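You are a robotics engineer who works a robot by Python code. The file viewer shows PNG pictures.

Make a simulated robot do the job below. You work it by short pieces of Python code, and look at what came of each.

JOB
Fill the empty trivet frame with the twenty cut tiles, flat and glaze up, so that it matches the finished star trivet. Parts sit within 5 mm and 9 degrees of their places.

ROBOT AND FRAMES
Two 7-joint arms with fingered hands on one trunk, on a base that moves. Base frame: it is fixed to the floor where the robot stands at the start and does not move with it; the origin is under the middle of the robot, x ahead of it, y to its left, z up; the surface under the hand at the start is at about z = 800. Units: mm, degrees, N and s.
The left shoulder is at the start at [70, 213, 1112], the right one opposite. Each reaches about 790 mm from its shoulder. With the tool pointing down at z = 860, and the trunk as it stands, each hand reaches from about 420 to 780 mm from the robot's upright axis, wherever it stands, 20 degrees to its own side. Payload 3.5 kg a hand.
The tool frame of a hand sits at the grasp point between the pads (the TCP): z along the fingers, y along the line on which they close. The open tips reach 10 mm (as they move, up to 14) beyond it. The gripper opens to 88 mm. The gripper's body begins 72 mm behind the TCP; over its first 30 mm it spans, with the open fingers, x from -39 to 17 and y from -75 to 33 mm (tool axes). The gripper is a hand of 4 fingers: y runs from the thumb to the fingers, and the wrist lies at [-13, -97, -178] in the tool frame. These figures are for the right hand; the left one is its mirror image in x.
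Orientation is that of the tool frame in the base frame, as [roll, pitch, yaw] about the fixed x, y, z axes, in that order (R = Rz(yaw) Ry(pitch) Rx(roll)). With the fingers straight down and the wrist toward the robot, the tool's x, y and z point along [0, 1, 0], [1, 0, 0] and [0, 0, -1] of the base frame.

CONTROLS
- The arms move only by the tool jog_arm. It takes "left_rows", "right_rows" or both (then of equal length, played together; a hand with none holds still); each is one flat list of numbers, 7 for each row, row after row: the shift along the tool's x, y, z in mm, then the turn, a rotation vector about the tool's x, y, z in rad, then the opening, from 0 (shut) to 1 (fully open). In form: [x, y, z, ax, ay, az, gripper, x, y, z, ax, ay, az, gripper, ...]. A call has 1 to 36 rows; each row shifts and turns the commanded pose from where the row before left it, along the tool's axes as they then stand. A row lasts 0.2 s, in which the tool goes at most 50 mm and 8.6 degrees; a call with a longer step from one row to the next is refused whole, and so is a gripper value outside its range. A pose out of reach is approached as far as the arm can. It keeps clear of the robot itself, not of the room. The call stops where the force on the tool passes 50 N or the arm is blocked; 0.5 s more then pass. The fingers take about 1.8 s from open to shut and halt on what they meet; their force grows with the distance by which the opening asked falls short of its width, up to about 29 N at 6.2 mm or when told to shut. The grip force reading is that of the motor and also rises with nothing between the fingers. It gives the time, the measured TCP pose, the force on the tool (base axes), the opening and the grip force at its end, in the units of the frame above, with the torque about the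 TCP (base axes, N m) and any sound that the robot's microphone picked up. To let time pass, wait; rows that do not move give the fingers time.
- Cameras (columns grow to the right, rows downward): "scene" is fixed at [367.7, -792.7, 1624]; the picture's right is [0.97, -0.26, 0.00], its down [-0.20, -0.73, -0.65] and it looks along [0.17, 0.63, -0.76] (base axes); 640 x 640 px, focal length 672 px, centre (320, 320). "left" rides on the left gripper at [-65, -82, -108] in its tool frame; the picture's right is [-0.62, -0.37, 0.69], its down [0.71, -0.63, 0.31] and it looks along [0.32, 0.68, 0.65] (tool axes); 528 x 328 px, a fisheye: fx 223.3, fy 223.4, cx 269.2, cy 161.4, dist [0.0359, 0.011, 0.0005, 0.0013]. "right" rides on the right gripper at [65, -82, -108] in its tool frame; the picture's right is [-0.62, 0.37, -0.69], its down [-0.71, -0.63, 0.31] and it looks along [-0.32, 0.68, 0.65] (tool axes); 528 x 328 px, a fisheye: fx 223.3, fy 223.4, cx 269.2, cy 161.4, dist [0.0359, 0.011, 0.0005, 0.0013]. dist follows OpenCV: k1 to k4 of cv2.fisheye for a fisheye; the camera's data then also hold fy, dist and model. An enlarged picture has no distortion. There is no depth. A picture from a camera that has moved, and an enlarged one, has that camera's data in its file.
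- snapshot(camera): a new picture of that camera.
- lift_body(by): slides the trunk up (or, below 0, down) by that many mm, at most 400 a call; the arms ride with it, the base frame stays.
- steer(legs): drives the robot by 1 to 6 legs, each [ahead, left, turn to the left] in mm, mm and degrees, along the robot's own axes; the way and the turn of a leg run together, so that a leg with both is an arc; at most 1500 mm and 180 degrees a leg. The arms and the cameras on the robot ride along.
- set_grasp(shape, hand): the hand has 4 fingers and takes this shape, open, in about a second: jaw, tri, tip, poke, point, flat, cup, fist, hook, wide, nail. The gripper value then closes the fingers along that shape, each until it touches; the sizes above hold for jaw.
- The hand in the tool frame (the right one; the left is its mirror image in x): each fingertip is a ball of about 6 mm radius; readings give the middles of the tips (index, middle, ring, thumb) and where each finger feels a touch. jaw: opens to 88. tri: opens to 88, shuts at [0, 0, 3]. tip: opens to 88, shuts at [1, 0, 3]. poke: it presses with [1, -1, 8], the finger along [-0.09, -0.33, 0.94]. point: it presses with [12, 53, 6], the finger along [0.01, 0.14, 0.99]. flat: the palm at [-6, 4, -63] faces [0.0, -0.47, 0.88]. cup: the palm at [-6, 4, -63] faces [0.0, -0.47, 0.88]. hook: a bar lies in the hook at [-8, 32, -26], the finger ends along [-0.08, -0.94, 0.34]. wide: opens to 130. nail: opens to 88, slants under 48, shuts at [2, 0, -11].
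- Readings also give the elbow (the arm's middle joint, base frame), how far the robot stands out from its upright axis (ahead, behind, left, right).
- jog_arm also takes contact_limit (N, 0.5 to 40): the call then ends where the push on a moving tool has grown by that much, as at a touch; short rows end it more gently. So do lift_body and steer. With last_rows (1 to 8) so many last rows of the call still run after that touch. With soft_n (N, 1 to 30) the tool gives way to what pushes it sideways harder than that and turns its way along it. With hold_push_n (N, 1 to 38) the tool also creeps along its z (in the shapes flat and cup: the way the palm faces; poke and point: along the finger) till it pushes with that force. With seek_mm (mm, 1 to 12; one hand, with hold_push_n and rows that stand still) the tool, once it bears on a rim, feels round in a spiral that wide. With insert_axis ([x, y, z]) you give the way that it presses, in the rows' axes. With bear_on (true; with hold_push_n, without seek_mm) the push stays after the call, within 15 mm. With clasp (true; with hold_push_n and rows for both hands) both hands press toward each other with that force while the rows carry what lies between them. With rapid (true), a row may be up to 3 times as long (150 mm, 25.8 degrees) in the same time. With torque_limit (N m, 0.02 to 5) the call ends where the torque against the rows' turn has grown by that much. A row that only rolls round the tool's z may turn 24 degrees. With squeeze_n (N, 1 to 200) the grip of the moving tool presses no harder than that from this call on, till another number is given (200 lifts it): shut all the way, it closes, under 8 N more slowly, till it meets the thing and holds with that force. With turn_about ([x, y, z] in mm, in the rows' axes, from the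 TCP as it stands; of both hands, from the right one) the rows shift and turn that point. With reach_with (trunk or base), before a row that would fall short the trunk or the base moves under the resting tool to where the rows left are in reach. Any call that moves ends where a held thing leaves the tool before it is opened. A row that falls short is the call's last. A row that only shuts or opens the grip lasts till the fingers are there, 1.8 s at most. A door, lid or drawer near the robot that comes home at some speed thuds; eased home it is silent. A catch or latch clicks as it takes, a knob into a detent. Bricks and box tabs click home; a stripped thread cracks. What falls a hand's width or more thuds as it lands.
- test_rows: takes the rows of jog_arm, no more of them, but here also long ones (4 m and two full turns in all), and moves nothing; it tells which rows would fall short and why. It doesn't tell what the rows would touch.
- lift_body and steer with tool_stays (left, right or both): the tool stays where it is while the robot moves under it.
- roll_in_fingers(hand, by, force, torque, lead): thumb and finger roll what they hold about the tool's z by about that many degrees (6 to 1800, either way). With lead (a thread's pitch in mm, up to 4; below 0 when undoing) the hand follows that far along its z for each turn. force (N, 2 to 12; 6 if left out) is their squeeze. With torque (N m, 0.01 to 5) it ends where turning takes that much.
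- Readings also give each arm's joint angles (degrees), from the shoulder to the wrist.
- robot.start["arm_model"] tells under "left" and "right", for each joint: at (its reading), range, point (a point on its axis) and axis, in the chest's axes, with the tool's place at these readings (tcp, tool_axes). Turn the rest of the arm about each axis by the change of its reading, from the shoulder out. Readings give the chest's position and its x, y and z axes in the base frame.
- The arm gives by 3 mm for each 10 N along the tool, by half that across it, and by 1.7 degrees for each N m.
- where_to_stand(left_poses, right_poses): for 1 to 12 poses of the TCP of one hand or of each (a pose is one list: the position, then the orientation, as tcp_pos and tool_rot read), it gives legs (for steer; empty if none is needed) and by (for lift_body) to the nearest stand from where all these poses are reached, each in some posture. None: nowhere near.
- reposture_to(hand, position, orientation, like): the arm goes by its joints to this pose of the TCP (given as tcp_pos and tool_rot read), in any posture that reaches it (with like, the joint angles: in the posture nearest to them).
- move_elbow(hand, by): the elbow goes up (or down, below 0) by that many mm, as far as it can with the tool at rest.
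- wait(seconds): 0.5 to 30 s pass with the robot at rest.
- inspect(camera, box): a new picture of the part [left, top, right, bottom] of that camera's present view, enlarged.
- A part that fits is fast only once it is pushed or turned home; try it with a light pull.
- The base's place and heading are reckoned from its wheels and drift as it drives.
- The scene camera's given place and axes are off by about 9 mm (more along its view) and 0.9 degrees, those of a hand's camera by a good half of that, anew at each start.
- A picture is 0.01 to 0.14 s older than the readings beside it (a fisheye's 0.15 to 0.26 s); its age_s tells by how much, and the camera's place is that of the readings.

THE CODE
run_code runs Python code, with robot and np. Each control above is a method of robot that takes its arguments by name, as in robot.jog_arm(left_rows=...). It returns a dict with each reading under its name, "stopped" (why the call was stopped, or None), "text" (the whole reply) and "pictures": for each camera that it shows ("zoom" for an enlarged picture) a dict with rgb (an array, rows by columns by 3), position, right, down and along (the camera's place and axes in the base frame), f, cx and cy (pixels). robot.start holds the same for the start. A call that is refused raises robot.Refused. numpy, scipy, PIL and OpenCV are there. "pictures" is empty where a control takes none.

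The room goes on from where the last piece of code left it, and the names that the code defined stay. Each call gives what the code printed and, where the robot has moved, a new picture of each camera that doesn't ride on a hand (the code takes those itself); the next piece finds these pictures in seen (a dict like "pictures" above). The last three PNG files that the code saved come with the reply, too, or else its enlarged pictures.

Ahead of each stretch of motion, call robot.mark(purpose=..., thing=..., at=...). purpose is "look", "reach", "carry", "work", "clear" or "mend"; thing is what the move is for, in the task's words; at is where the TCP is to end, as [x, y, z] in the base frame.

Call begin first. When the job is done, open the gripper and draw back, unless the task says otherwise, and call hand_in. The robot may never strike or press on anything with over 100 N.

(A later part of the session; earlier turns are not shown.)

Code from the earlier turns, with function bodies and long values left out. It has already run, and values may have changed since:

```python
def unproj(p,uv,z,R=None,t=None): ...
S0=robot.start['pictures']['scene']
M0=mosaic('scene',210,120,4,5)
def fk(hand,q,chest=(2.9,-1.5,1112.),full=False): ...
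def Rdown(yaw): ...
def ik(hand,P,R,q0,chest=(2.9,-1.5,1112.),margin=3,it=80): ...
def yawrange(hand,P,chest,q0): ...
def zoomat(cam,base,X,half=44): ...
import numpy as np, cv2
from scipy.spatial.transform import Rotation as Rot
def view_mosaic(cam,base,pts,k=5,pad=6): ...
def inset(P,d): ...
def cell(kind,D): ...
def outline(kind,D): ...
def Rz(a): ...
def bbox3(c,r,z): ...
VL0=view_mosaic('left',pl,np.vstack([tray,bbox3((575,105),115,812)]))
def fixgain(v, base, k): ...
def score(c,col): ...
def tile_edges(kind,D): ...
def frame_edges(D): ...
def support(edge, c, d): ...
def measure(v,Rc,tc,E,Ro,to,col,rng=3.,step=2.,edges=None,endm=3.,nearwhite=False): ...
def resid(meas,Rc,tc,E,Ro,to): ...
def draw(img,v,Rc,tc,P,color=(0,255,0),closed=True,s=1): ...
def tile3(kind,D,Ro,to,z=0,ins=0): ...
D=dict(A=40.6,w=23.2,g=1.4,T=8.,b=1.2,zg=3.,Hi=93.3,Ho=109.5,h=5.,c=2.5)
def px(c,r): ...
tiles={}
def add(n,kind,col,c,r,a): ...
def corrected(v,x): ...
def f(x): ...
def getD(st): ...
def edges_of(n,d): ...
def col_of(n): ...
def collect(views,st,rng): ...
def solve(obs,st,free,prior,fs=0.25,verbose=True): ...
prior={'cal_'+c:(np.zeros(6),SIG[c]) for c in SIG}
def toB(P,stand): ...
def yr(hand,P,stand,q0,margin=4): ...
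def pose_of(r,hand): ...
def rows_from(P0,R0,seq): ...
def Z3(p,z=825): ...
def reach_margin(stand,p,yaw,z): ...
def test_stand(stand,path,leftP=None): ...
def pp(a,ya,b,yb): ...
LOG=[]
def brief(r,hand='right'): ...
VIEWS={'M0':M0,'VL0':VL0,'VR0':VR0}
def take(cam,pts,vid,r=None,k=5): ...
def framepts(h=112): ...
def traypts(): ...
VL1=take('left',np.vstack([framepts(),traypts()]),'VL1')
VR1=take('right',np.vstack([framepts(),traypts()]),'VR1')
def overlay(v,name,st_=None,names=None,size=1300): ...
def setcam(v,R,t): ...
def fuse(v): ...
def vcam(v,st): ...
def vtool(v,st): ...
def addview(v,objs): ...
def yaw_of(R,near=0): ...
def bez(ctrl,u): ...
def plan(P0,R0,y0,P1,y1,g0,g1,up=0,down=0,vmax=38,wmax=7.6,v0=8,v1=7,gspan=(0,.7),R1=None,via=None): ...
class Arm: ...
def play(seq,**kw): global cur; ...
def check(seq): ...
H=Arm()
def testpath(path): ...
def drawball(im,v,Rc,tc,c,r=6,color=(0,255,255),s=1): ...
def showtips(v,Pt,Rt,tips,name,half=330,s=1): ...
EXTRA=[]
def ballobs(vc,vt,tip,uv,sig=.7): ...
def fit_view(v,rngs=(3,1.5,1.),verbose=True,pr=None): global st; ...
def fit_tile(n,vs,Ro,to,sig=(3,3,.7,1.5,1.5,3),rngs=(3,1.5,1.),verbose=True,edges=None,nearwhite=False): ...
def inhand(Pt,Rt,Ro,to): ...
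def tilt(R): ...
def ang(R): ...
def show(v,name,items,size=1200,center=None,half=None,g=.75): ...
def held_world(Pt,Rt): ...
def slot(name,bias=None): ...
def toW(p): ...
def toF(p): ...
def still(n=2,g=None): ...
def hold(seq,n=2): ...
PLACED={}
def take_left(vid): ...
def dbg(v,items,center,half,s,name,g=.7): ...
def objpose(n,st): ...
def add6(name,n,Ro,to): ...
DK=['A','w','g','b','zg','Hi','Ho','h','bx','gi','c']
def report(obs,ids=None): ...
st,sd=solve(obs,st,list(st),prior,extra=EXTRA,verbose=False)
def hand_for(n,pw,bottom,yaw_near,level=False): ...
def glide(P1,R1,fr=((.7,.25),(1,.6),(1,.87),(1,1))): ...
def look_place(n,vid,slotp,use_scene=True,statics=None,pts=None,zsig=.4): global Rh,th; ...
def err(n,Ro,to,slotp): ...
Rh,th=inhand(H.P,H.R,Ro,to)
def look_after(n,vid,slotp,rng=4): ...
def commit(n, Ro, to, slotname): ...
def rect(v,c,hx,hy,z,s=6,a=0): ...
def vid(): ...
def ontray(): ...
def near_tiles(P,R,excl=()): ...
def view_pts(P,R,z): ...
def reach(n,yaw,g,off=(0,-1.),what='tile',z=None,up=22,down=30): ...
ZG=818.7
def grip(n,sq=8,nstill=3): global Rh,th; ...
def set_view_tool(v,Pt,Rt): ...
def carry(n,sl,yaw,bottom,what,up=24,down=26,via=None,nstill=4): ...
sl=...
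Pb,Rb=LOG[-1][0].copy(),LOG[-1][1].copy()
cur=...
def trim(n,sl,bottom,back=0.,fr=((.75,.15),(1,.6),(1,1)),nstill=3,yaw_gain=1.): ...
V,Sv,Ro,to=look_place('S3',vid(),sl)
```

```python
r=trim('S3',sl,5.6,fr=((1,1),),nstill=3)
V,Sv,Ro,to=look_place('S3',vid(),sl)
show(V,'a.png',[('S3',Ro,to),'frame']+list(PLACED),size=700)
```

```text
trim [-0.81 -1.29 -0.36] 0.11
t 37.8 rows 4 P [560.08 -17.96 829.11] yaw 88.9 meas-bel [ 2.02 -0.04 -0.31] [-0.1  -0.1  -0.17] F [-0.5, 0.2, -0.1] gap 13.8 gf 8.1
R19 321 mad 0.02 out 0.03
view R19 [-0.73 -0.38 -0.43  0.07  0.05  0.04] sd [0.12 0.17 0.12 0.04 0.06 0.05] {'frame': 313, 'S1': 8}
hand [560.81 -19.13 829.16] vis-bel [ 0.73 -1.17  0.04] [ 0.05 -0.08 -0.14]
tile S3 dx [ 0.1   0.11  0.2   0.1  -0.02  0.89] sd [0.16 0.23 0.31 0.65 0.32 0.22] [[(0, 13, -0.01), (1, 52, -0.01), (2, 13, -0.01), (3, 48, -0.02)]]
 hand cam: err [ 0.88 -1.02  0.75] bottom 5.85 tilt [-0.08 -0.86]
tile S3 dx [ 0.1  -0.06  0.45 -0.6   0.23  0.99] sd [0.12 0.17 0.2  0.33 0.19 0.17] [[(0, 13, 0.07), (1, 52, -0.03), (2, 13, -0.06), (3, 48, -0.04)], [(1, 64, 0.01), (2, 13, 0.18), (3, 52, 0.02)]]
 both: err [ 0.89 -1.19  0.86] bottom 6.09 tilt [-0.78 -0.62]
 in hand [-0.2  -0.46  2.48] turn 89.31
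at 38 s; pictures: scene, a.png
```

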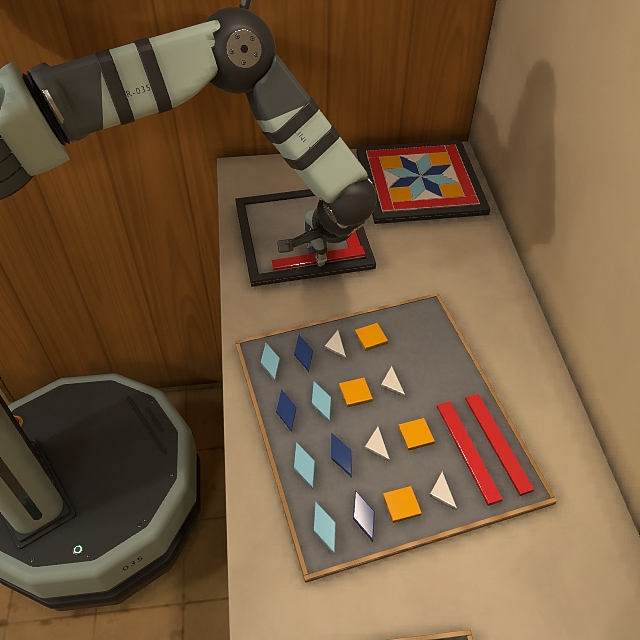

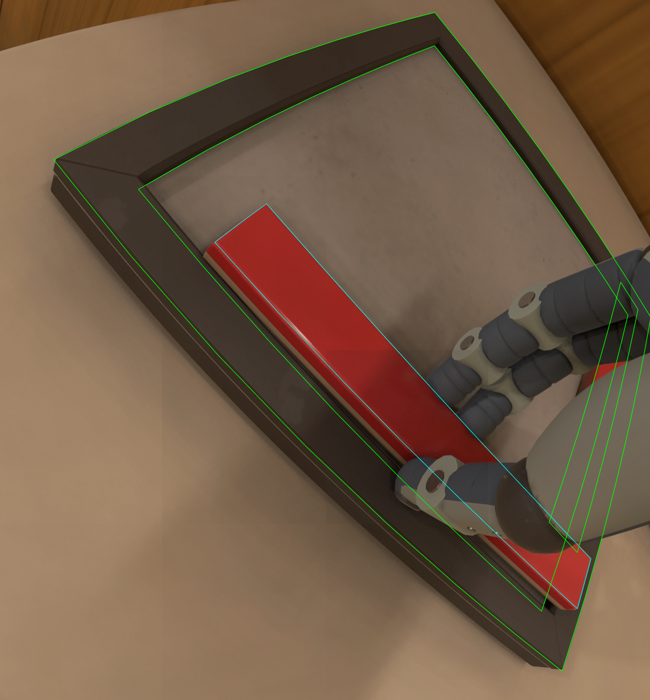

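```python
def nudge(n,sl,bottom,gain=.7,ygain=.6,nstill=3):
    P1,R1,y1=hand_for(n,toW(sl),bottom,H.y)
    P1=H.P+(P1-H.P)*[gain,gain,1]; R1=Rot.from_rotvec(Rot.from_matrix(R1@H.R.T).as_rotvec()*ygain).as_matrix()@H.R
    print('nudge',P1-H.P,'%.2f'%((y1-H.y)*ygain))
    return play(hold([(P1,R1,H.g)],nstill))
r=nudge('S3',sl,5.5)
V,Sv,Ro,to=look_place('S3',vid(),sl)
show(V,'a.png',[('S3',Ro,to),'frame']+list(PLACED),size=500)
```

```text
nudge [-0.58  0.86 -0.59] -0.51
t 38.7 rows 4 P [560.23 -18.27 828.57] yaw 88.2 meas-bel [-0.53  1.47 -0.47] [-0.02 -0.07 -0.02] F [0.9, -0.6, 0.0] gap 13.8 gf 7.9
R20 310 mad 0.03 out 0.01
view R20 [ 0.29 -1.76  0.54  0.13  0.   -0.01] sd [0.12 0.19 0.12 0.04 0.06 0.05] {'frame': 303, 'S1': 7}
hand [559.48 -19.44 828.61] vis-bel [-0.75 -1.17  0.05] [ 0.13 -0.01 -0.01]
tile S3 dx [ 0.03 -0.04  0.07  0.35 -0.    0.06] sd [0.15 0.23 0.31 0.65 0.32 0.22] [[(0, 13, -0.0), (1, 52, -0.0), (2, 13, -0.01), (3, 48, -0.01)]]
 hand cam: err [-0.39 -1.6   0.39] bottom 5.61 tilt [-0.33 -0.58]
tile S3 dx [ 0.35 -0.79  1.36 -0.82  1.09  0.94] sd [0.11 0.18 0.21 0.36 0.19 0.17] [[(0, 13, 0.04), (1, 54, -0.07), (2, 13, 0.09), (3, 46, 0.14)], [(1, 63, 0.05), (2, 13, -0.0), (3, 52, -0.11)]]
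 both: err [-0.03 -2.33  1.27] bottom 6.91 tilt [-1.5   0.49]
 in hand [-0.57 -1.23  1.12] turn 90.25
at 39 s; pictures: scene, a.png
```

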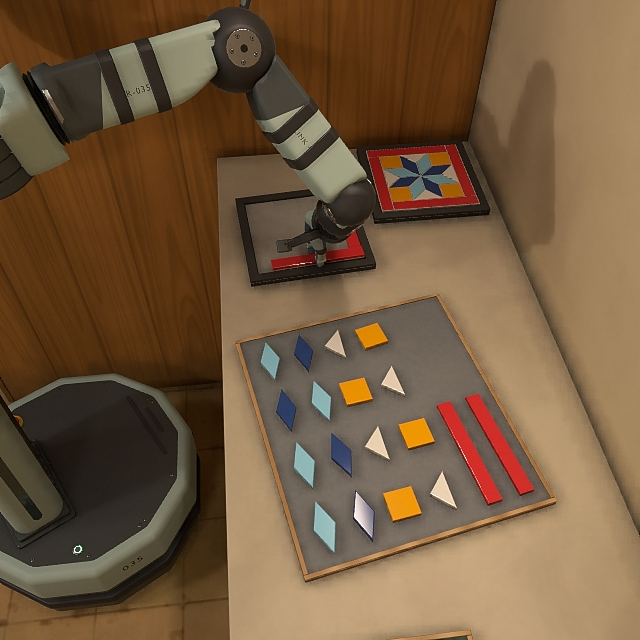

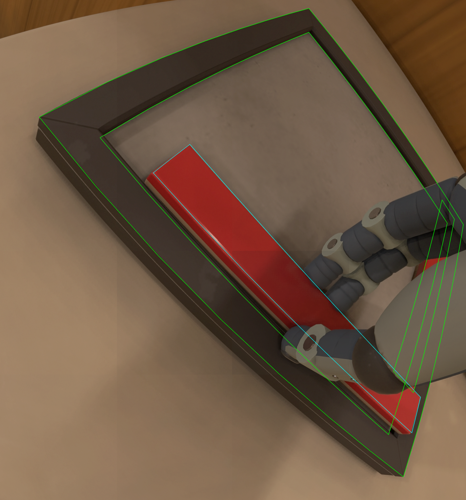

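```python
Pb,Rb=LOG[-1][0].copy(),LOG[-1][1].copy()
th=np.array([-.2,-.5,2.4]); Rh=H.R.T@Rz(ang(Ro))
for i in range(2):
    cur=robot.wait(seconds=.5); H.P,H.R=Pb,Rb; print(cur['clock'],np.array(cur['right_tcp_pos'])-Pb)
    V,Sv,Ro,to=look_place('S3',vid(),sl,zsig=.2)
show(V,'a.png',[('S3',Ro,to),'frame']+list(PLACED),size=500)
```

```text
39.2 [-0.53  1.47 -0.47]
R21 312 mad 0.03 out 0.01
view R21 [ 0.34 -1.88  0.55  0.12 -0.   -0.03] sd [0.12 0.19 0.12 0.04 0.06 0.05] {'frame': 305, 'S1': 7}
hand [559.52 -19.55 828.68] vis-bel [-0.71 -1.28  0.12] [ 0.17 -0.02 -0.03]
tile S3 dx [ 0.04 -0.02  0.01 -0.31 -0.56 -0.87] sd [0.14 0.14 0.19 0.57 0.22 0.16] [[(0, 13, -0.0), (1, 52, 0.0), (2, 13, -0.01), (3, 48, -0.01)]]
 hand cam: err [-0.33 -1.73  0.39] bottom 5.71 tilt [-0.27 -0.57]
tile S3 dx [ 0.34 -0.52  1.1  -1.48  0.41 -0.02] sd [0.11 0.18 0.2  0.37 0.19 0.17] [[(0, 13, 0.02), (1, 54, -0.14), (2, 13, 0.04), (3, 47, 0.17)], [(1, 63, 0.08), (2, 13, 0.0), (3, 52, -0.15)]]
 both: err [-0.01 -2.21  1.22] bottom 6.79 tilt [-1.44  0.4 ]
 in hand [-0.56 -1.01  1.3 ] turn 90.22
39.7 [-0.53  1.37 -0.47]
R22 314 mad 0.03 out 0.01
view R22 [ 0.33 -1.76  0.59  0.15 -0.   -0.02] sd [0.12 0.19 0.12 0.04 0.06 0.05] {'frame': 307, 'S1': 7}
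hand [559.52 -19.49 828.67] vis-bel [-0.71 -1.22  0.1 ] [ 0.15 -0.02 -0.03]
tile S3 dx [-0.02 -0.22 -0.07 -0.28 -0.06 -0.24] sd [0.14 0.15 0.19 0.57 0.22 0.16] [[(0, 13, 0.01), (1, 53, 0.01), (2, 13, 0.02), (3, 48, 0.02)]]
 hand cam: err [-0.03 -2.37  0.99] bottom 6.70 tilt [-1.74  0.35]
tile S3 dx [-0.01 -0.25  0.19 -0.08  0.08  0.03] sd [0.11 0.17 0.19 0.35 0.19 0.17] [[(0, 13, 0.06), (1, 54, -0.05), (2, 13, 0.09), (3, 46, 0.13)], [(1, 63, 0.05), (2, 13, 0.02), (3, 52, -0.1)]]
 both: err [-0.01 -2.4   1.25] bottom 6.97 tilt [-1.53  0.49]
 in hand [-0.55 -1.26  1.11] turn 90.25
at 40 s; pictures: scene, a.png
```

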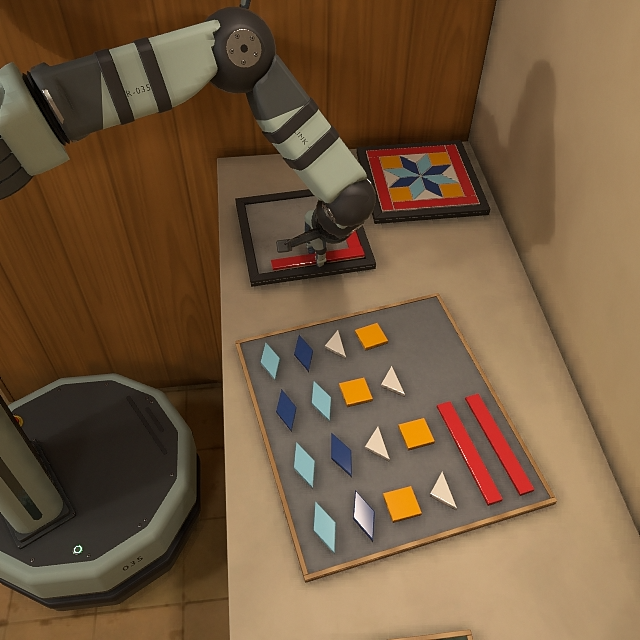

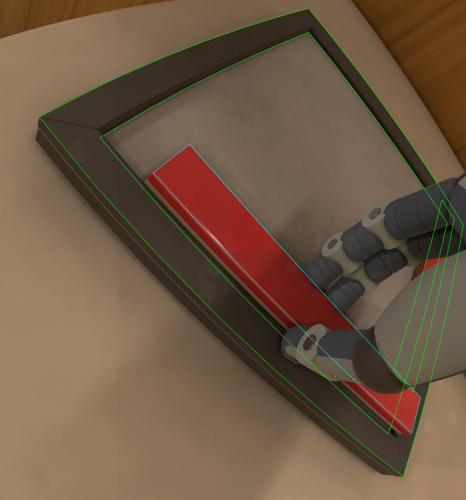

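```python
def frame_check(Sv):
    Sv['objs']=['frame']; ob=collect([Sv],st,1.5); s2_,sd_=solve(ob,st,['frame'],{'frame':(st['frame'],np.array([3,3,3.]))},verbose=False)
    print('frame shift',s2_['frame']-st['frame'],sd_['frame']); return s2_['frame']
Sf=take('scene',framepts(),'S'+vid()); frame_check(Sf)
report(V['obs'])
dbg(V,['frame',('S3',Ro,to)],np.r_[st['frame'][:2]+[-65,-90],816],420,1.5,'a.png',.5)
dbg(Sf,['frame',('S3',Ro,to)],np.r_[st['frame'][:2]+[-55,-85],816],200,3,'b.png',.5)
```

```text
frame shift [ 0.01  0.03 -0.  ] [0.05 0.09 0.05]
R22 frame [(1, 'n', 56, -0.04), (2, 'n', 66, 0.01), (3, 'f', 39, -0.26), (4, 'f', 18, -0.01), (5, 'f', 58, -0.02), (6, 'f', 70, 0.01)]
R22 S1 [(1, 'n', 5, -0.06), (3, 'f', 2, 0.03)]
at 40 s; pictures: a.png, b.png
```

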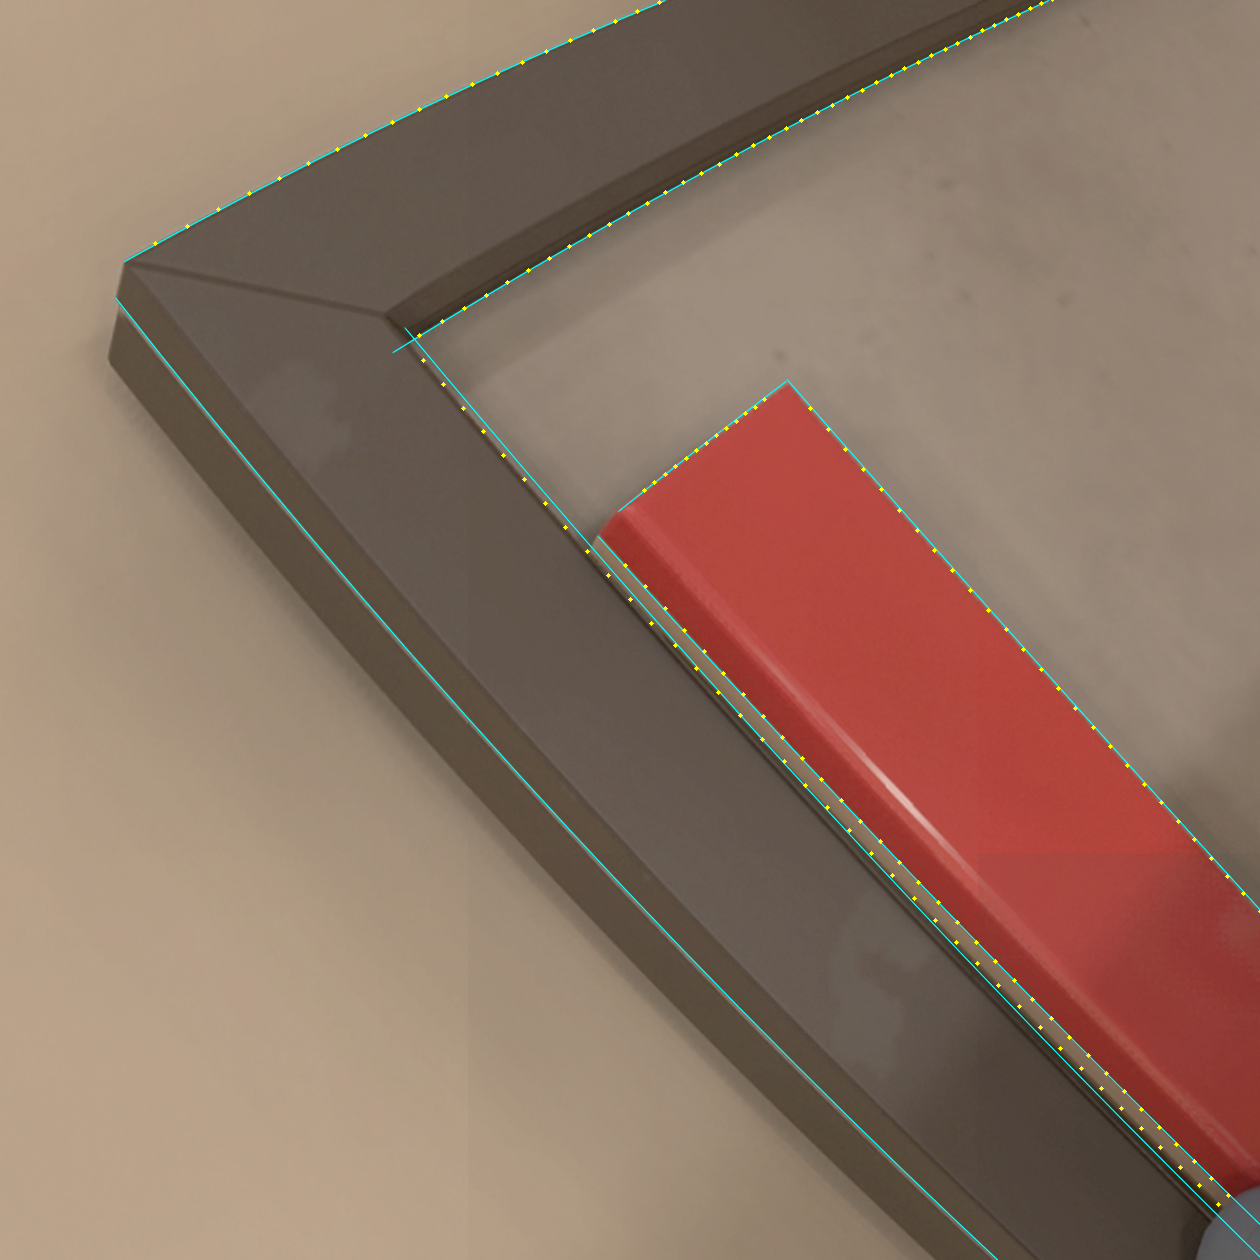

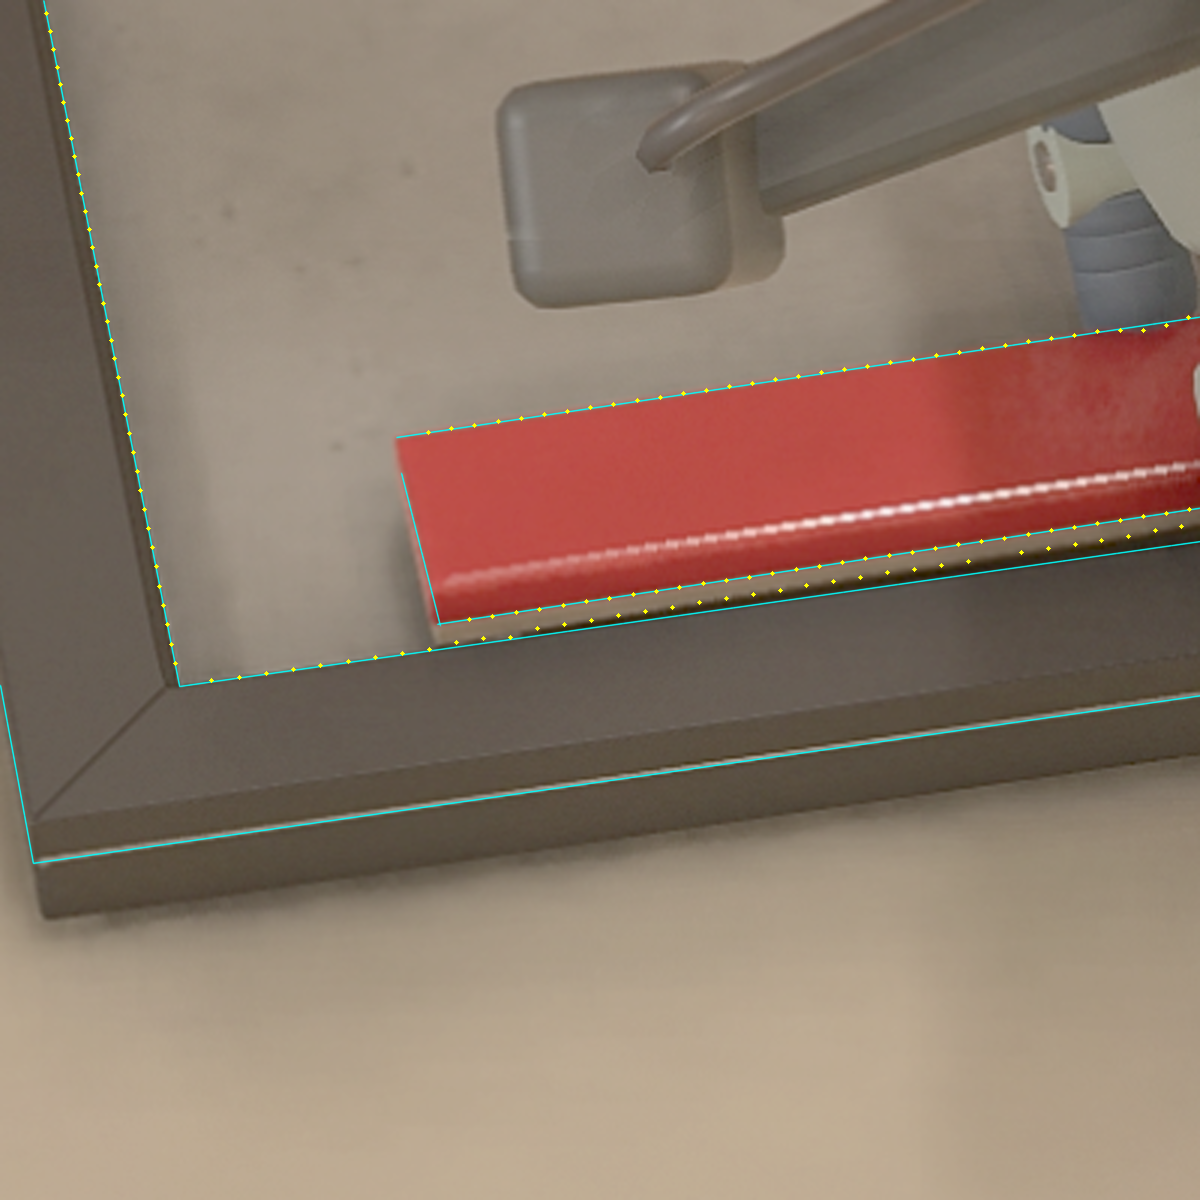

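```python
lib=r'''
def prism(n,Ro,to,d,grow=0.):
    P=inset(outline(tiles[n]['kind'],d),-grow); e=np.roll(P,-1,0)-P; e/=np.linalg.norm(e,axis=1,keepdims=True)
    N=np.vstack([np.c_[e[:,1],-e[:,0],0*e[:,0]],[[0,0,1.],[0,0,-1.]]]); b=np.r_[(N[:-2,:2]*P).sum(1),grow-.3,d['T']+grow]
    Nw=N@Ro.T; return Nw,b+Nw@to
def hits(pr,c,X,tmax=1.):
    N,b=pr; dv=X-c; den=dv@N.T; num=b-N@c
    with np.errstate(divide='ignore',invalid='ignore'): t=num/den
    t0=np.where(den<0,t,-np.inf).max(-1); t1=np.where(den>0,t,np.inf).min(-1)
    return (t0<t1)&(t0<tmax)&(t1>0)
def rim_prisms(st,d):
    Ro,to=objpose('frame',st); out=[]
    for k in range(4):
        R=Ro@Rz(90*k); N=np.array([[1,0,0],[-1,0,0],[0,1,0],[0,-1,0],[0,0,1],[0,0,-1.]]); b=np.array([d['Ho'],-d['Hi']-.5,d['Ho'],d['Ho'],d['h'],0])
        Nw=N@R.T; out.append((Nw,b+Nw@to))
    return out
def frame_edges(D,inner=True):
    E=[]; Hi=D['Hi']; Ho=D['Ho']; h=D['h']; c=D['c']
    for k in range(4):
        R=Rz(90*k)
        E.append((R@[Hi,-Hi,0],R@[Hi,Hi,0],R@[-1.,0,0],np.array([[0,0],[0,h-c],[-c,h]]),'both' if inner else 'no'))
    for k in range(4):
        R=Rz(90*k)
        E.append((R@[Ho,-Ho,0],R@[Ho,Ho,0],R@[1.,0,0],np.array([[-D['ib'],D['zb']],[0,0],[0,h]]),'both'))
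    return E
def edges_of(n,d): return frame_edges(d,n=='frame') if n in('frame','model') else tile_edges(tiles[n]['kind'],d)
def col_of(n): return 'frame' if n in('frame','model') else tiles[n]['col']
def objpose(n,st):
    if n in('frame','model'): return Rz(st[n][2]),np.r_[st[n][:2],st['floor'][0]]
    p=st[n]
    if len(p)==6: return Rot.from_rotvec([p[3],p[4],0],degrees=True).as_matrix()@Rz(p[5]),p[:3]
    return Rz(p[2]),np.r_[p[:2],st['floor'][0]+D['T'] if n in PLACED else st['top'][0]]
def collect(views,st,rng):
    out=[]; d=getD(st)
    for v in views:
        Rc,tc=vcam(v,st); inframe=[m for m in v['objs'] if m in PLACED]
        pri={m:prism(m,*objpose(m,st),d) for m in inframe}; rims=rim_prisms(st,d) if inframe else []
        held=[prism(n,Ro,to,d,1.) for n,Ro,to in v.get('held',[])]
        for n in v['objs']:
            Ro,to=objpose(n,st); occ=[(p,1.3) for p in held]
            if n=='frame': occ+=[(prism(m,*objpose(m,st),d,.5),1.3) for m in inframe]
            elif n in inframe: occ+=[(p,1.) for m,p in pri.items() if m!=n]+[(p,1.) for p in rims]
            m=measure(v,Rc,tc,edges_of(n,d),Ro,to,col_of(n),rng,endm=8 if n in('frame','model') else 3,occ=occ)
            if m: out.append((v,n,m))
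    return out
'''
open('lib9.py','w').write(lib); exec(lib)
s2=open('lib2.py').read()
s2=s2.replace("endm=3.,nearwhite=False):","endm=3.,nearwhite=False,occ=()):")
s2=s2.replace("        near=m[2]<0\n","        near=m[2]<0\n        if mode=='no' or (col=='frame' and i>=4 and abs(m[2])<.25): continue\n")
s2=s2.replace("        C=0; ok=np.ones(len(ts),bool)\n","""        C=0; ok=np.ones(len(ts),bool)
        for pr,tm in occ:
            w_=min(rng,1.5) if tm>1 else .5
            ok&=~hits(pr,tc,(q+ts[:,None,None]*e+np.array([-w_,0,w_])[None,:,None]*m)@Ro.T+to,tm).any(1)
        if ok.sum()<2: continue
""")
s2=s2[:s2.index("def frame_edges")]+s2[s2.index("def support"):]
open('lib2.py','w').write(s2); exec(s2)
s3=open('lib3.py').read()
s3=s3.replace("def edges_of(","def edges_of_old(").replace("def col_of(","def col_of_old(").replace("def collect(","def collect_old(").replace("(n=='frame' or n in PLACED)","(n in('frame','model') or n in PLACED)").replace("DK=['A','w','g','b','zg','Hi','Ho','h']\n","")
open('lib3.py','w').write(s3); exec(s3)
D.update(getD(st)); D.update(ib=.5,zb=-7.6); DK+=['ib','zb']; st['dims']=np.array([D[k] for k in DK])
prior['dims']=(np.r_[prior['dims'][0],.5,-7.6],np.r_[prior['dims'][1],.7,1.])
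Rs,ts=vcam(M0,st); mc=[unproj(S0,uv,817.4,Rs,ts) for uv in((357,148),(461,140),(490,208),(375,218))]
st['model']=np.r_[np.mean(mc,0)[:2],-7.7]; print(st['model'])
M0['objs'].append('model')
for rng in(4,2,1):
    vv=dict(M0); vv['objs']=['model']; ob=collect([vv],st,rng); st,_=solve(ob,st,['model'],{},fs=max(.25,rng/5))
print(st['model']); report(ob)
th0=np.array([-.2,-.5,2.3])
for i in ('R17','R18','R19','R22'):
    v=VIEWS[i]; Pt,Rt=vtool(v,st); v['held']=[('S3',Rt@Rh,Pt+Rt@th0)]; v['objs']=['frame','S1','model']
for i in ('R8','R9','R10'):
    v=VIEWS[i]; Pt,Rt=vtool(v,st); v['held']=[('S1',Rz(yaw_of(Rt)+90),Pt+Rt@[-.3,-1.1,2.2])]; v['objs']=['frame','model']
for v in (VL0,VL1,VR1): v['objs'].append('model')
VIEWS['R11']['objs']=['frame','model','S1']
names=['M0','VL0','VR0','VL1','VR1','R3','R5','R6','R9','R10','R11','R13','R17','R18','R19','R22']
views=[VIEWS[i] for i in names]
free=[k for k in st if not k.startswith('v_') and k!='h8' and k!='S1b']+['S1b']+['v_'+i for i in names if i!='M0']+['v_R2']
for rng in (1.8,1.):
    obs=collect(views+[VIEWS['R2']],st,rng); st,sd=solve(obs,st,free,prior,extra=EXTRA,verbose=rng<1.5)
for k in free:
    if k not in tiles or k=='S1': print(k,st[k],sd[k])
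report([o for o in obs if o[1] in('frame','model','S1')])
for i in ('R17','R18','R19','R22'): print(i,vtool(VIEWS[i],st)[0])
show(VIEWS['R22'],'a.png',['frame'],size=400)
```

```text
[805.03 151.62  -7.7 ]
M0 140 mad 0.03 out 0.05
M0 140 mad 0.02 out 0.06
M0 139 mad 0.02 out 0.00
[804.62 149.56  -7.39]
M0 model [(4, 'f', 70, 0.01), (7, 'n', 69, -0.0)]
M0 2124 mad 0.04 out 0.00
VL0 1460 mad 0.05 out 0.02
VR0 1772 mad 0.06 out 0.00
VL1 437 mad 0.05 out 0.00
VR1 1958 mad 0.05 out 0.01
R3 211 mad 0.02 out 0.00
R5 329 mad 0.03 out 0.00
R6 211 mad 0.02 out 0.00
R9 226 mad 0.02 out 0.00
R10 188 mad 0.02 out 0.00
R11 283 mad 0.03 out 0.00
R13 165 mad 0.05 out 0.00
R17 383 mad 0.02 out 0.01
R18 371 mad 0.02 out 0.01
R19 356 mad 0.01 out 0.00
R22 355 mad 0.02 out 0.01
R2 451 mad 0.03 out 0.00
S1 [632.68  69.85  87.4 ] [0.34 0.33 0.12]
frame [552.42  62.23  -2.9 ] [0.32 0.25 0.07]
top [816.8] [0.54]
floor [812.84] [0.53]
dims [ 39.98  22.     1.2    1.08   2.66  90.89 106.92   4.87   1.96   0.19   1.34   0.77  -9.13] [0.02 0.02 0.02 0.14 0.1  0.02 0.02 0.04 0.24 0.04 0.11 0.11 0.18]
cal_scene [-3.61  4.95 -7.68 -0.92 -0.28 -0.6 ] [0.89 0.55 0.57 0.02 0.04 0.05]
cal_left [  0.58  -2.02 -10.68   0.01  -0.06  -0.36] [0.69 0.7  0.72 0.08 0.08 0.08]
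cal_right [-4.11  2.26  3.4   0.2  -0.42 -0.02] [0.36 0.26 0.43 0.05 0.04 0.05]
odo [-0.34  0.63  0.28] [0.68 0.75 0.06]
model [804.55 150.83  -7.51] [0.4  0.37 0.07]
v_VL0 [-0.17 -0.18  0.52 -0.04 -0.01  0.01] [0.52 0.52 0.45 0.07 0.07 0.07]
v_VR0 [ 0.14  0.24 -0.5   0.01 -0.   -0.01] [0.52 0.51 0.28 0.04 0.04 0.06]
v_VL1 [ 0.08  0.14 -0.45  0.03  0.01  0.  ] [0.52 0.52 0.45 0.07 0.07 0.07]
v_VR1 [-0.42  0.43  0.29 -0.03 -0.02 -0.01] [0.29 0.28 0.22 0.04 0.04 0.03]
v_R3 [ 0.28  0.08  0.25 -0.    0.02  0.02] [0.25 0.22 0.21 0.07 0.07 0.06]
v_R5 [-0.65 -0.14 -0.53 -0.    0.06 -0.  ] [0.24 0.21 0.21 0.07 0.07 0.06]
v_R6 [-0.34 -0.11 -0.66 -0.    0.03 -0.01] [0.24 0.21 0.21 0.07 0.07 0.06]
v_R9 [ 0.11  0.44  0.77  0.02 -0.01 -0.01] [0.32 0.23 0.21 0.07 0.05 0.04]
v_R10 [-0.16 -0.16 -0.03 -0.01 -0.05 -0.01] [0.33 0.23 0.23 0.07 0.05 0.04]
v_R11 [-0.08 -0.1  -0.07 -0.03 -0.02 -0.01] [0.32 0.23 0.22 0.07 0.05 0.04]
v_R13 [ 0.99  0.06  0.06 -0.02  0.01 -0.01] [0.25 0.24 0.22 0.07 0.09 0.06]
v_R17 [ 0.14  0.06 -0.45 -0.03  0.02  0.01] [0.28 0.28 0.22 0.05 0.06 0.04]
v_R18 [ 0.38 -0.05  0.6   0.02  0.03  0.02] [0.28 0.28 0.21 0.04 0.06 0.05]
v_R19 [-0.76  0.12 -0.36  0.02  0.03  0.02] [0.28 0.28 0.21 0.04 0.06 0.05]
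v_R22 [ 0.35 -0.57  0.63  0.02 -0.01 -0.01] [0.28 0.28 0.21 0.04 0.06 0.05]
v_R2 [ 0.42 -0.63 -1.35 -0.    0.02  0.05] [0.25 0.22 0.21 0.07 0.08 0.05]
M0 frame [(0, 'n', 70, -0.04), (1, 'n', 70, -0.05), (2, 'f', 70, -0.02), (3, 'f', 70, -0.13), (4, 'f', 70, 0.05), (5, 'f', 70, 0.02), (7, 'n', 62, 0.08)]
M0 model [(4, 'f', 70, -0.08), (7, 'n', 70, -0.02)]
VL0 frame [(0, 'n', 56, 0.02), (1, 'n', 53, 0.02), (2, 'n', 60, -0.03), (3, 'f', 70, -0.02), (4, 'f', 54, -0.02), (5, 'f', 47, 0.03)]
VL0 model [(4, 'f', 12, 0.01), (6, 'n', 32, -0.01), (7, 'n', 70, 0.01)]
VR0 frame [(2, 'f', 22, 0.23), (3, 'f', 70, 0.0), (4, 'f', 4, 0.09), (7, 'n', 26, -0.02)]
VL1 frame [(0, 'n', 70, 0.05), (1, 'n', 70, -0.03), (2, 'n', 70, 0.08), (3, 'n', 70, 0.02), (4, 'f', 70, -0.04), (7, 'f', 55, 0.04)]
VL1 model [(4, 'f', 9, -0.04), (6, 'n', 23, -0.08)]
VR1 frame [(0, 'n', 40, 0.07), (2, 'f', 68, 0.03), (3, 'f', 70, 0.05), (4, 'f', 70, -0.02), (5, 'f', 70, -0.03), (7, 'n', 64, -0.04)]
VR1 model [(4, 'f', 55, 0.03), (7, 'n', 18, -0.06)]
R9 frame [(1, 'n', 44, 0.01), (3, 'n', 15, -0.02), (4, 'f', 38, -0.01), (5, 'f', 41, 0.02), (7, 'f', 19, -0.02)]
R9 model [(4, 'f', 6, -0.01), (6, 'n', 7, -0.53), (7, 'f', 56, 0.0)]
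R10 frame [(1, 'n', 44, -0.01), (3, 'n', 16, -0.0), (4, 'f', 40, -0.04), (7, 'f', 18, -0.03)]
R10 model [(4, 'f', 5, 0.02), (6, 'n', 9, -0.52), (7, 'f', 56, 0.01)]
R11 frame [(0, 'n', 2, -0.08), (1, 'n', 43, -0.01), (3, 'n', 5, -0.03), (4, 'f', 38, 0.01), (7, 'f', 18, 0.0)]
R11 model [(4, 'f', 5, 0.03), (6, 'n', 6, -0.54), (7, 'f', 53, 0.01)]
R11 S1 [(0, 'f', 4, -0.04), (1, 'n', 50, -0.05), (2, 'f', 10, -0.02), (3, 'f', 49, -0.08)]
R17 frame [(1, 'n', 58, 0.01), (2, 'n', 47, 0.01), (3, 'f', 64, -0.0), (4, 'f', 8, -0.07), (5, 'f', 59, -0.01), (6, 'f', 70, 0.01), (7, 'n', 70, 0.01)]
R17 S1 [(1, 'n', 5, -0.13), (3, 'f', 2, 0.01)]
R18 frame [(1, 'n', 57, 0.0), (2, 'n', 60, 0.01), (3, 'f', 35, 0.05), (4, 'f', 16, -0.01), (5, 'f', 57, 0.0), (6, 'f', 70, 0.01), (7, 'n', 70, 0.02)]
R18 S1 [(1, 'n', 6, -0.11)]
R19 frame [(1, 'n', 58, -0.01), (2, 'n', 69, 0.01), (3, 'f', 7, 0.06), (4, 'f', 16, -0.05), (5, 'f', 58, -0.01), (6, 'f', 70, 0.01), (7, 'n', 70, 0.0)]
R19 S1 [(1, 'n', 6, -0.06), (3, 'f', 2, 0.32)]
R22 frame [(1, 'n', 56, -0.01), (2, 'n', 66, 0.02), (3, 'f', 6, 0.04), (4, 'f', 21, 0.01), (5, 'f', 58, 0.0), (6, 'f', 70, 0.01), (7, 'n', 70, 0.01)]
R22 S1 [(1, 'n', 6, -0.05), (3, 'f', 2, 0.15)]
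R17 [559.78 -14.82 832.06]
R18 [560.83 -16.19 829.5 ]
R19 [560.78 -18.63 829.23]
R22 [559.54 -18.3  828.71]
at 40 s; pictures: a.png
```

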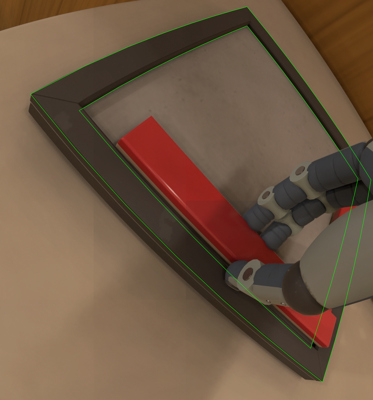

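```python
D.update(getD(st))
def look_place(n,vid,slotp,use_scene=True,zsig=.3,V=None,Sv=None):
    global Rh,th
    if V is None:
        V=take('right',np.vstack([framepts(),bbox3(H.P,30,H.P[2])]),'R'+vid); addview(V,['frame','model']+list(PLACED))
    th_=np.r_[th[:2],H.thz]
    for rngs in ((3.,1.5),(1.2,.8)):
        Pt,Rt=vtool(V,st)
        Ro,to=fit_tile(n,[V],Rt@Rh,Pt+Rt@th_,sig=(1.5,1.5,zsig,1.5,1.5,3),rngs=(3,1.5,.8),verbose=rngs[0]<2)
        V['held']=[(n,Ro,to)]; Rh2,th2=inhand(Pt,Rt,Ro,to)
        Pt,Rt=fit_view(V,rngs=rngs,verbose=rngs[0]<2)
    Rh,th=Rh2,th2; Ro,to=Rt@Rh,Pt+Rt@th
    print('hand',Pt,'vis-bel',Pt-H.P,Rot.from_matrix(Rt@H.R.T).as_rotvec(degrees=True))
    print(' HAND CAM: err',err(n,Ro,to,slotp),'bottom %.2f'%(to[2]-8-st['floor'][0]),'tilt',tilt(Ro),'in hand',th,'turn %.2f'%((ang(Ro)-yaw_of(Rt))%360))
    if use_scene:
        if Sv is None: Sv=take('scene',bbox3(to,85 if tiles[n]['kind']=='S' else 40,to[2]),'S'+vid)
        R2,t2=fit_tile(n,[Sv],Ro,to,sig=(1,1,.05,.1,.1,1.5),rngs=(1.5,.8))
        print(' SCENE: err',err(n,R2,t2,slotp))
    H.P,H.R=Pt,Rt; H.y=yaw_of(Rt,H.y)
    return V,Sv,Ro,to
H.thz=2.2; th=np.array([-.2,-.5,2.2]); sl=slot('S3',.5)
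V,Sv,Ro,to=look_place('S3','',sl,V=VIEWS['R22'],Sv=VIEWS['S22'])
show(V,'a.png',[('S3',Ro,to),'frame'],size=400)
```

```text
tile S3 dx [-0.21 -0.38  0.1   1.06 -0.98 -0.92] sd [0.15 0.19 0.26 0.58 0.27 0.19] [[(0, 13, -0.01), (1, 53, -0.01), (2, 13, -0.01), (3, 48, -0.02)]]
R22 354 mad 0.01 out 0.01
view R22 [ 0.35 -0.58  0.64  0.02 -0.01 -0.01] sd [0.12 0.08 0.12 0.04 0.06 0.04] {'frame': 346, 'S1': 8}
hand [559.54 -18.31 828.72] vis-bel [0.02 1.18 0.05] [-0.13 -0.01  0.02]
 HAND CAM: err [-0.29 -1.2   0.44] bottom 5.78 tilt [-0.61 -0.49] in hand [ 0.   -0.88  2.1 ] turn 89.33
tile S3 dx [ 0.18 -0.03 -0.   -0.02  0.   -0.06] sd [0.12 0.07 0.05 0.1  0.1  0.12] [[(1, 63, 0.03), (2, 13, 0.0), (3, 52, 0.03)]]
 SCENE: err [-0.11 -1.22  0.38]
at 40 s; pictures: a.png
```

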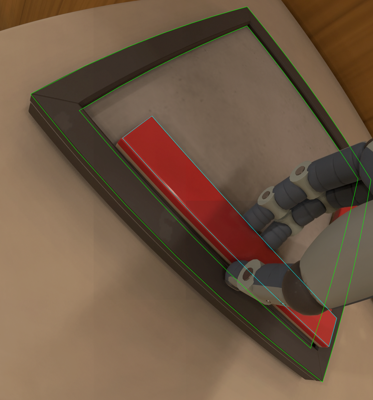

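```python
def release(n,sl,g,bottom=None,gain=.8,ygain=.7,what='tile'):
    seq=[]
    if bottom is not None:
        P1,R1,y1=hand_for(n,toW(sl),bottom,H.y)
        P1=H.P+(P1-H.P)*[gain,gain,1]; R1=Rot.from_rotvec(Rot.from_matrix(R1@H.R.T).as_rotvec()*ygain).as_matrix()@H.R
        print('nudge',P1-H.P,'%.2f'%((y1-H.y)*ygain)); play([(P1,R1,0.)]*2)
    robot.mark(purpose='clear',thing=what,at=[float(a) for a in H.P])
    r=play(still(2,g)); print('touch',r.get('right_touch'), [l for l in r['text'].split('\n') if 'sound' in l or 'heard' in l])
    return r
def look_after(n,vid,slotp,rng=4):
    V=take('right',np.vstack([framepts(),bbox3(H.P,30,H.P[2])]),'R'+vid); addview(V,['frame','model']+[m for m in PLACED if m!=n])
    pw=toW(slotp); Ro,to=Rz(pw[2]),np.r_[pw[:2],st['floor'][0]+8]; V['held']=[(n,Ro,to)]
    Pt,Rt=fit_view(V,rngs=(2.5,1.2,.8),verbose=False); print('hand vis-bel',Pt-H.P)
    Sv=take('scene',framepts(),'S'+vid); Sv['objs']=['frame']+list(PLACED); Sv['held']=V['held']
    d=getD(st); occ=[(prism(m,*objpose(m,st),d),1.) for m in PLACED if m!=n]+[(p,1.) for p in rim_prisms(st,d)]
    R2,t2=fit_tile(n,[V,Sv],Ro,to,sig=(2,2,1.5,4,4,3),rngs=(rng,2,1),occ=occ)
    print(' FREE fit: err',err(n,R2,t2,slotp),'bottom %.2f'%(t2[2]-8-st['floor'][0]),'tilt',tilt(R2))
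    R3,t3=fit_tile(n,[V,Sv],Rz(ang(R2)),np.r_[t2[:2],st['floor'][0]+8],sig=(2,2,.05,.05,.05,3),rngs=(1.5,.8),occ=occ)
    print(' FLAT fit: err',err(n,R3,t3,slotp))
    H.P,H.R=Pt,Rt; H.y=yaw_of(Rt,H.y)
    return V,Sv,R3,t3
s6=open('lib6.py').read().replace("edges=None,nearwhite=False):","edges=None,nearwhite=False,occ=()):").replace("nearwhite=nearwhite)","nearwhite=nearwhite,occ=occ)"); open('lib6.py','w').write(s6); exec(s6)
release('S3',sl,.36,5.5,what='red border strip')
V,Sv,Ro,to=look_after('S3',vid(),sl)
show(V,'a.png',[('S3',Ro,to)],size=1100); show(Sv,'b.png',[],size=1000)
```

```text
nudge [ 0.29  0.95 -0.28] -0.31
t 40.3 rows 2 P [559.83 -17.36 828.44] yaw 87.9 meas-bel [-0.53  1.26  0.26] [-0.01 -0.08  0.3 ] F [0.6, 0.1, -1.4] gap 13.8 gf 8.0
t 41.9 rows 2 P [559.83 -17.36 828.44] yaw 87.9 meas-bel [-0.03  0.16 -0.74] [-0.01 -0.08  0.3 ] F [0.0, 0.1, -0.2] gap 32.0 gf 0.1
touch None []
hand vis-bel [-0.13 -0.14 -1.03]
tile S3 dx [-0.35  0.68  0.21 -0.6   0.12  0.12] sd [0.11 0.22 0.31 0.62 0.29 0.22] [[(0, 12, 0.01), (1, 50, -0.03), (2, 13, -0.04), (3, 49, 0.01)], [(0, 13, -0.07), (1, 54, 0.02)]]
 FREE fit: err [-0.38  0.66  0.12] bottom 0.21 tilt [-0.6   0.12]
tile S3 dx [ 0.02  0.11  0.01 -0.   -0.01 -0.07] sd [0.08 0.06 0.05 0.05 0.05 0.07] [[(0, 12, -0.03), (1, 50, -0.01), (2, 13, -0.1), (3, 49, 0.04)], [(0, 13, -0.07), (1, 54, 0.02)]]
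 FLAT fit: err [-0.37  0.77  0.04]
at 42 s; pictures: scene, a.png, b.png
```

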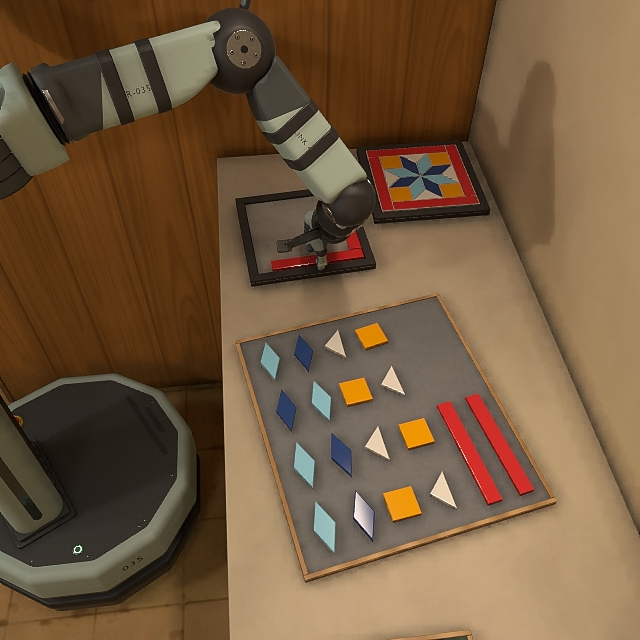

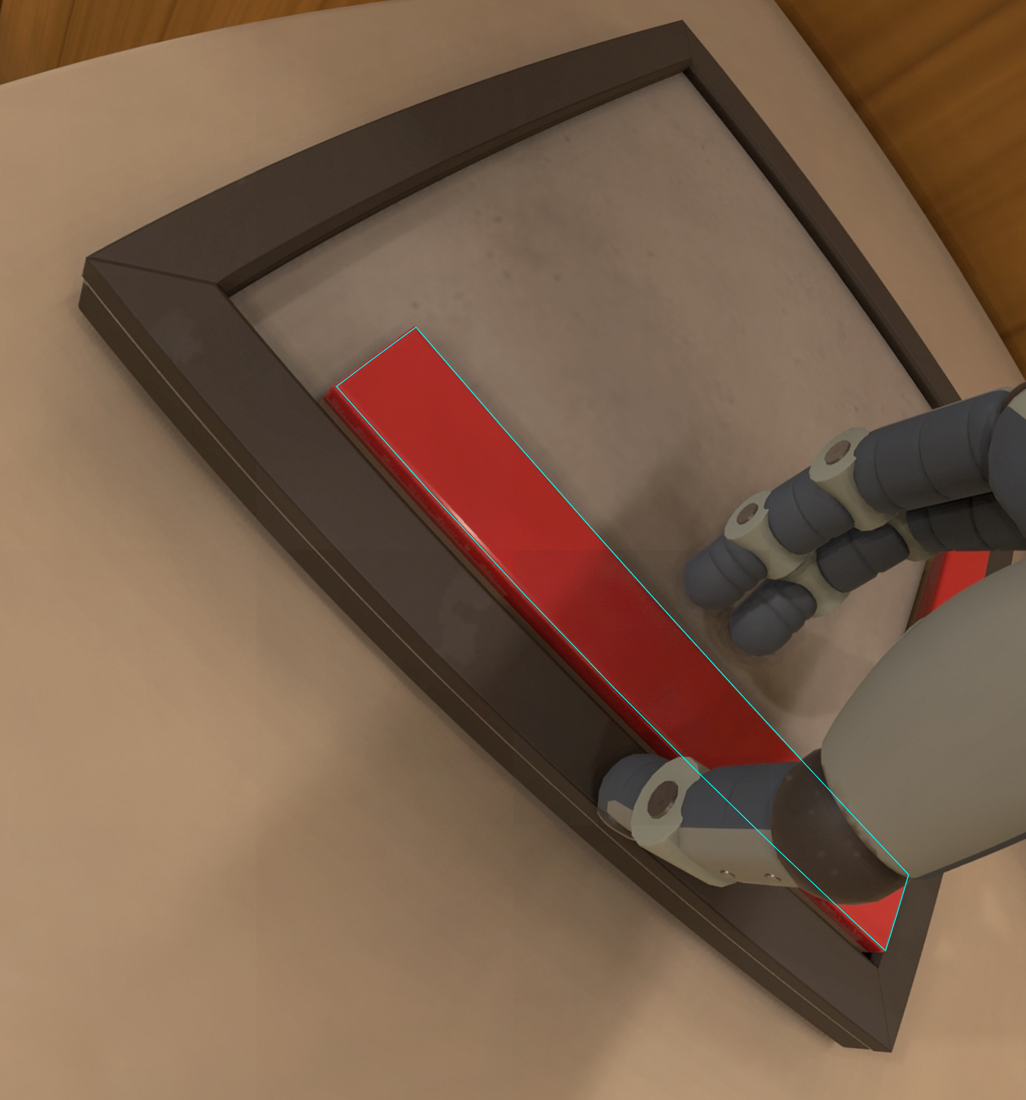

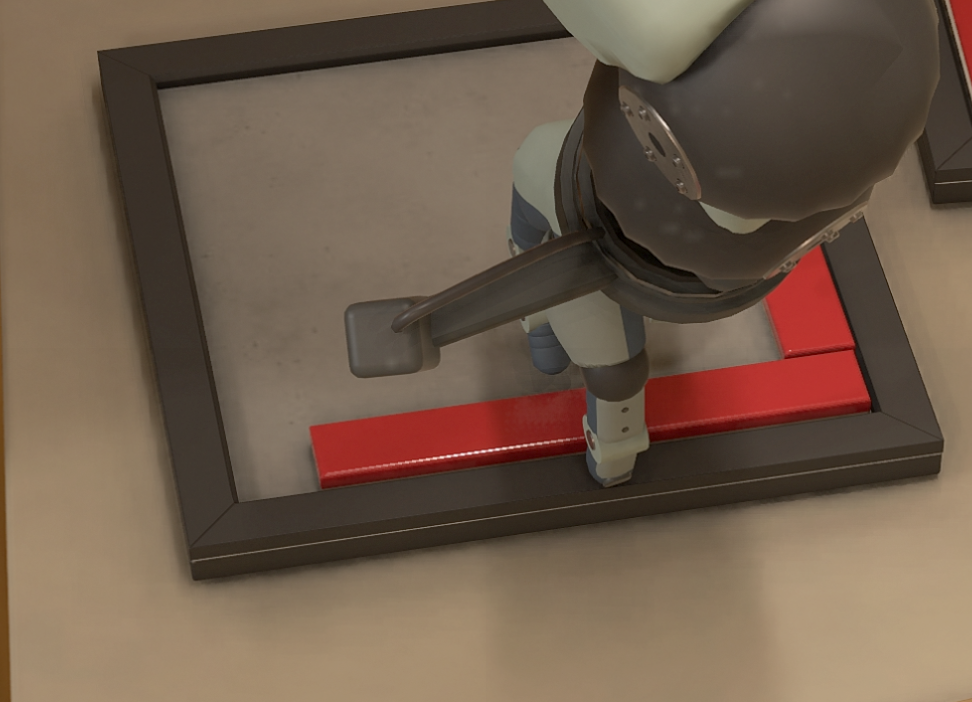

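```python
commit('S3',Ro,to,'S3')
def fetch(n,yaw,g,what,off=(0,-.6),sq=8,**kw):
    V=reach(n,yaw,g,off=off,what=what,**kw)
    if V is None: return False
    e=inhand(H.P,H.R,*objpose(n,st))[1]
    if cur['stopped'] or np.abs(e[:2]-off).max()>3.2 or abs(H.P[2]-ZG)>1.8: print('CHECK the pick'); show(V,'a.png',V['objs'],size=1000); return False
    V,Ro,to=grip(n,sq); H.thz=th[2]; H.pickV=(V,Ro,to)
    return cur['right_gripper_force']>sq*.6 and not cur['stopped']
if fetch('S2',st['S2'][2]-90,.36,'red border strip'):
    sl=slot('S2',.6); r=carry('S2',sl,-3,10.2,'red border strip')
    V,Sv,Ro,to=look_place('S2',vid(),sl)
    show(V,'a.png',[('S2',Ro,to),'frame']+list(PLACED),size=1000)
```

```text
t 47.0 rows 21 P [ 669.92 -416.37  818.7 ] yaw 3.9 meas-bel [-1.72 -0.23 -0.2 ] [0.09 0.21 0.01] F [-0.2, -0.1, 0.6] gap 31.5 gf 0.1
touch None
R25 354 mad 0.04 out 0.00
view R25 [ 0.19 -0.55  0.14 -0.03  0.04  0.01] sd [0.06 0.06 0.08 0.06 0.07 0.04] {'T3': 12, 'T2': 22, 'Q3': 76, 'T4': 35, 'S2': 117, 'S4': 92}
vis-bel [-1.11 -0.68 -0.18] [ 0.06  0.22 -0.03]
tile in tool [0.6  0.56 1.72] z 818.5230131754465
t 48.3 rows 4 P [ 669.92 -416.37  818.7 ] yaw 3.9 meas-bel [-0.22 -0.53  0.3 ] [ 0.01 -0.2   0.01] F [-0.1, 0.9, 0.3] gap 18.0 gf 7.9
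tips [[6.8, 13.0, 2.7], [-7.3, 13.4, 2.9], [-21.2, -6.4, -50.4], [-0.4, -17.3, 2.6]] touch [[7.0, 8.6, 2.9], [-8.4, 9.1, 2.9], None, [-0.6, -12.7, 3.1]]
vis-bel [-0.5   0.18  0.94]
tile S2 dx [-2.38 -0.1   0.18 -0.02 -2.16  0.87] sd [0.13 0.14 0.18 0.19 0.58 0.15] [[(0, 13, -0.02), (1, 50, -0.08), (2, 13, -0.01), (3, 48, -0.1)]]
moved [-2.38 -0.1 ] 0.8621465725330495 tilt [-0.01 -2.16]
in hand [-0.15 -2.5   2.65] turn 90.86
t 51.2 stop stopped in row 13 (right hand): the held thing left the tool; the commanded pose is now the measured one P [544.7, -109.0, 855.2] rot [179.8, -0.2, 89.1] F [0.2, -0.3, -0.2] gap 1.2 gf 0.0
touch None q [120.6, 7.2, -16.1, 122.8, -3.6, 38.8, 11.1] elbow [419.9, -70.5, 1321.8]
tile not seen
tile not seen
tile S2 dx [0. 0. 0. 0. 0. 0.] sd [1.5 1.5 0.3 1.5 1.5 3. ] None
R27 208 mad 0.06 out 0.00
view R27 [-1.28 -2.42  1.49 -0.17 -0.01 -0.08] sd [0.22 0.39 0.27 0.1  0.09 0.08] {'frame': 59, 'model': 50, 'S1': 82, 'S3': 17}
hand [ 543.04 -111.36  856.39] vis-bel [-1.66 -2.36  1.19] [-0.17 -0.02 -0.1 ]
 HAND CAM: err [  76.8  -162.47    2.76] bottom 32.89 tilt [-0.13 -2.19] in hand [-0.15 -2.5   2.65] turn 90.86
tile not seen
tile S2 dx [0. 0. 0. 0. 0. 0.] sd [1.   1.   0.05 0.1  0.1  1.5 ] None
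 SCENE: err [  76.8  -162.47    2.76]
at 51 s; pictures: scene, a.png
```

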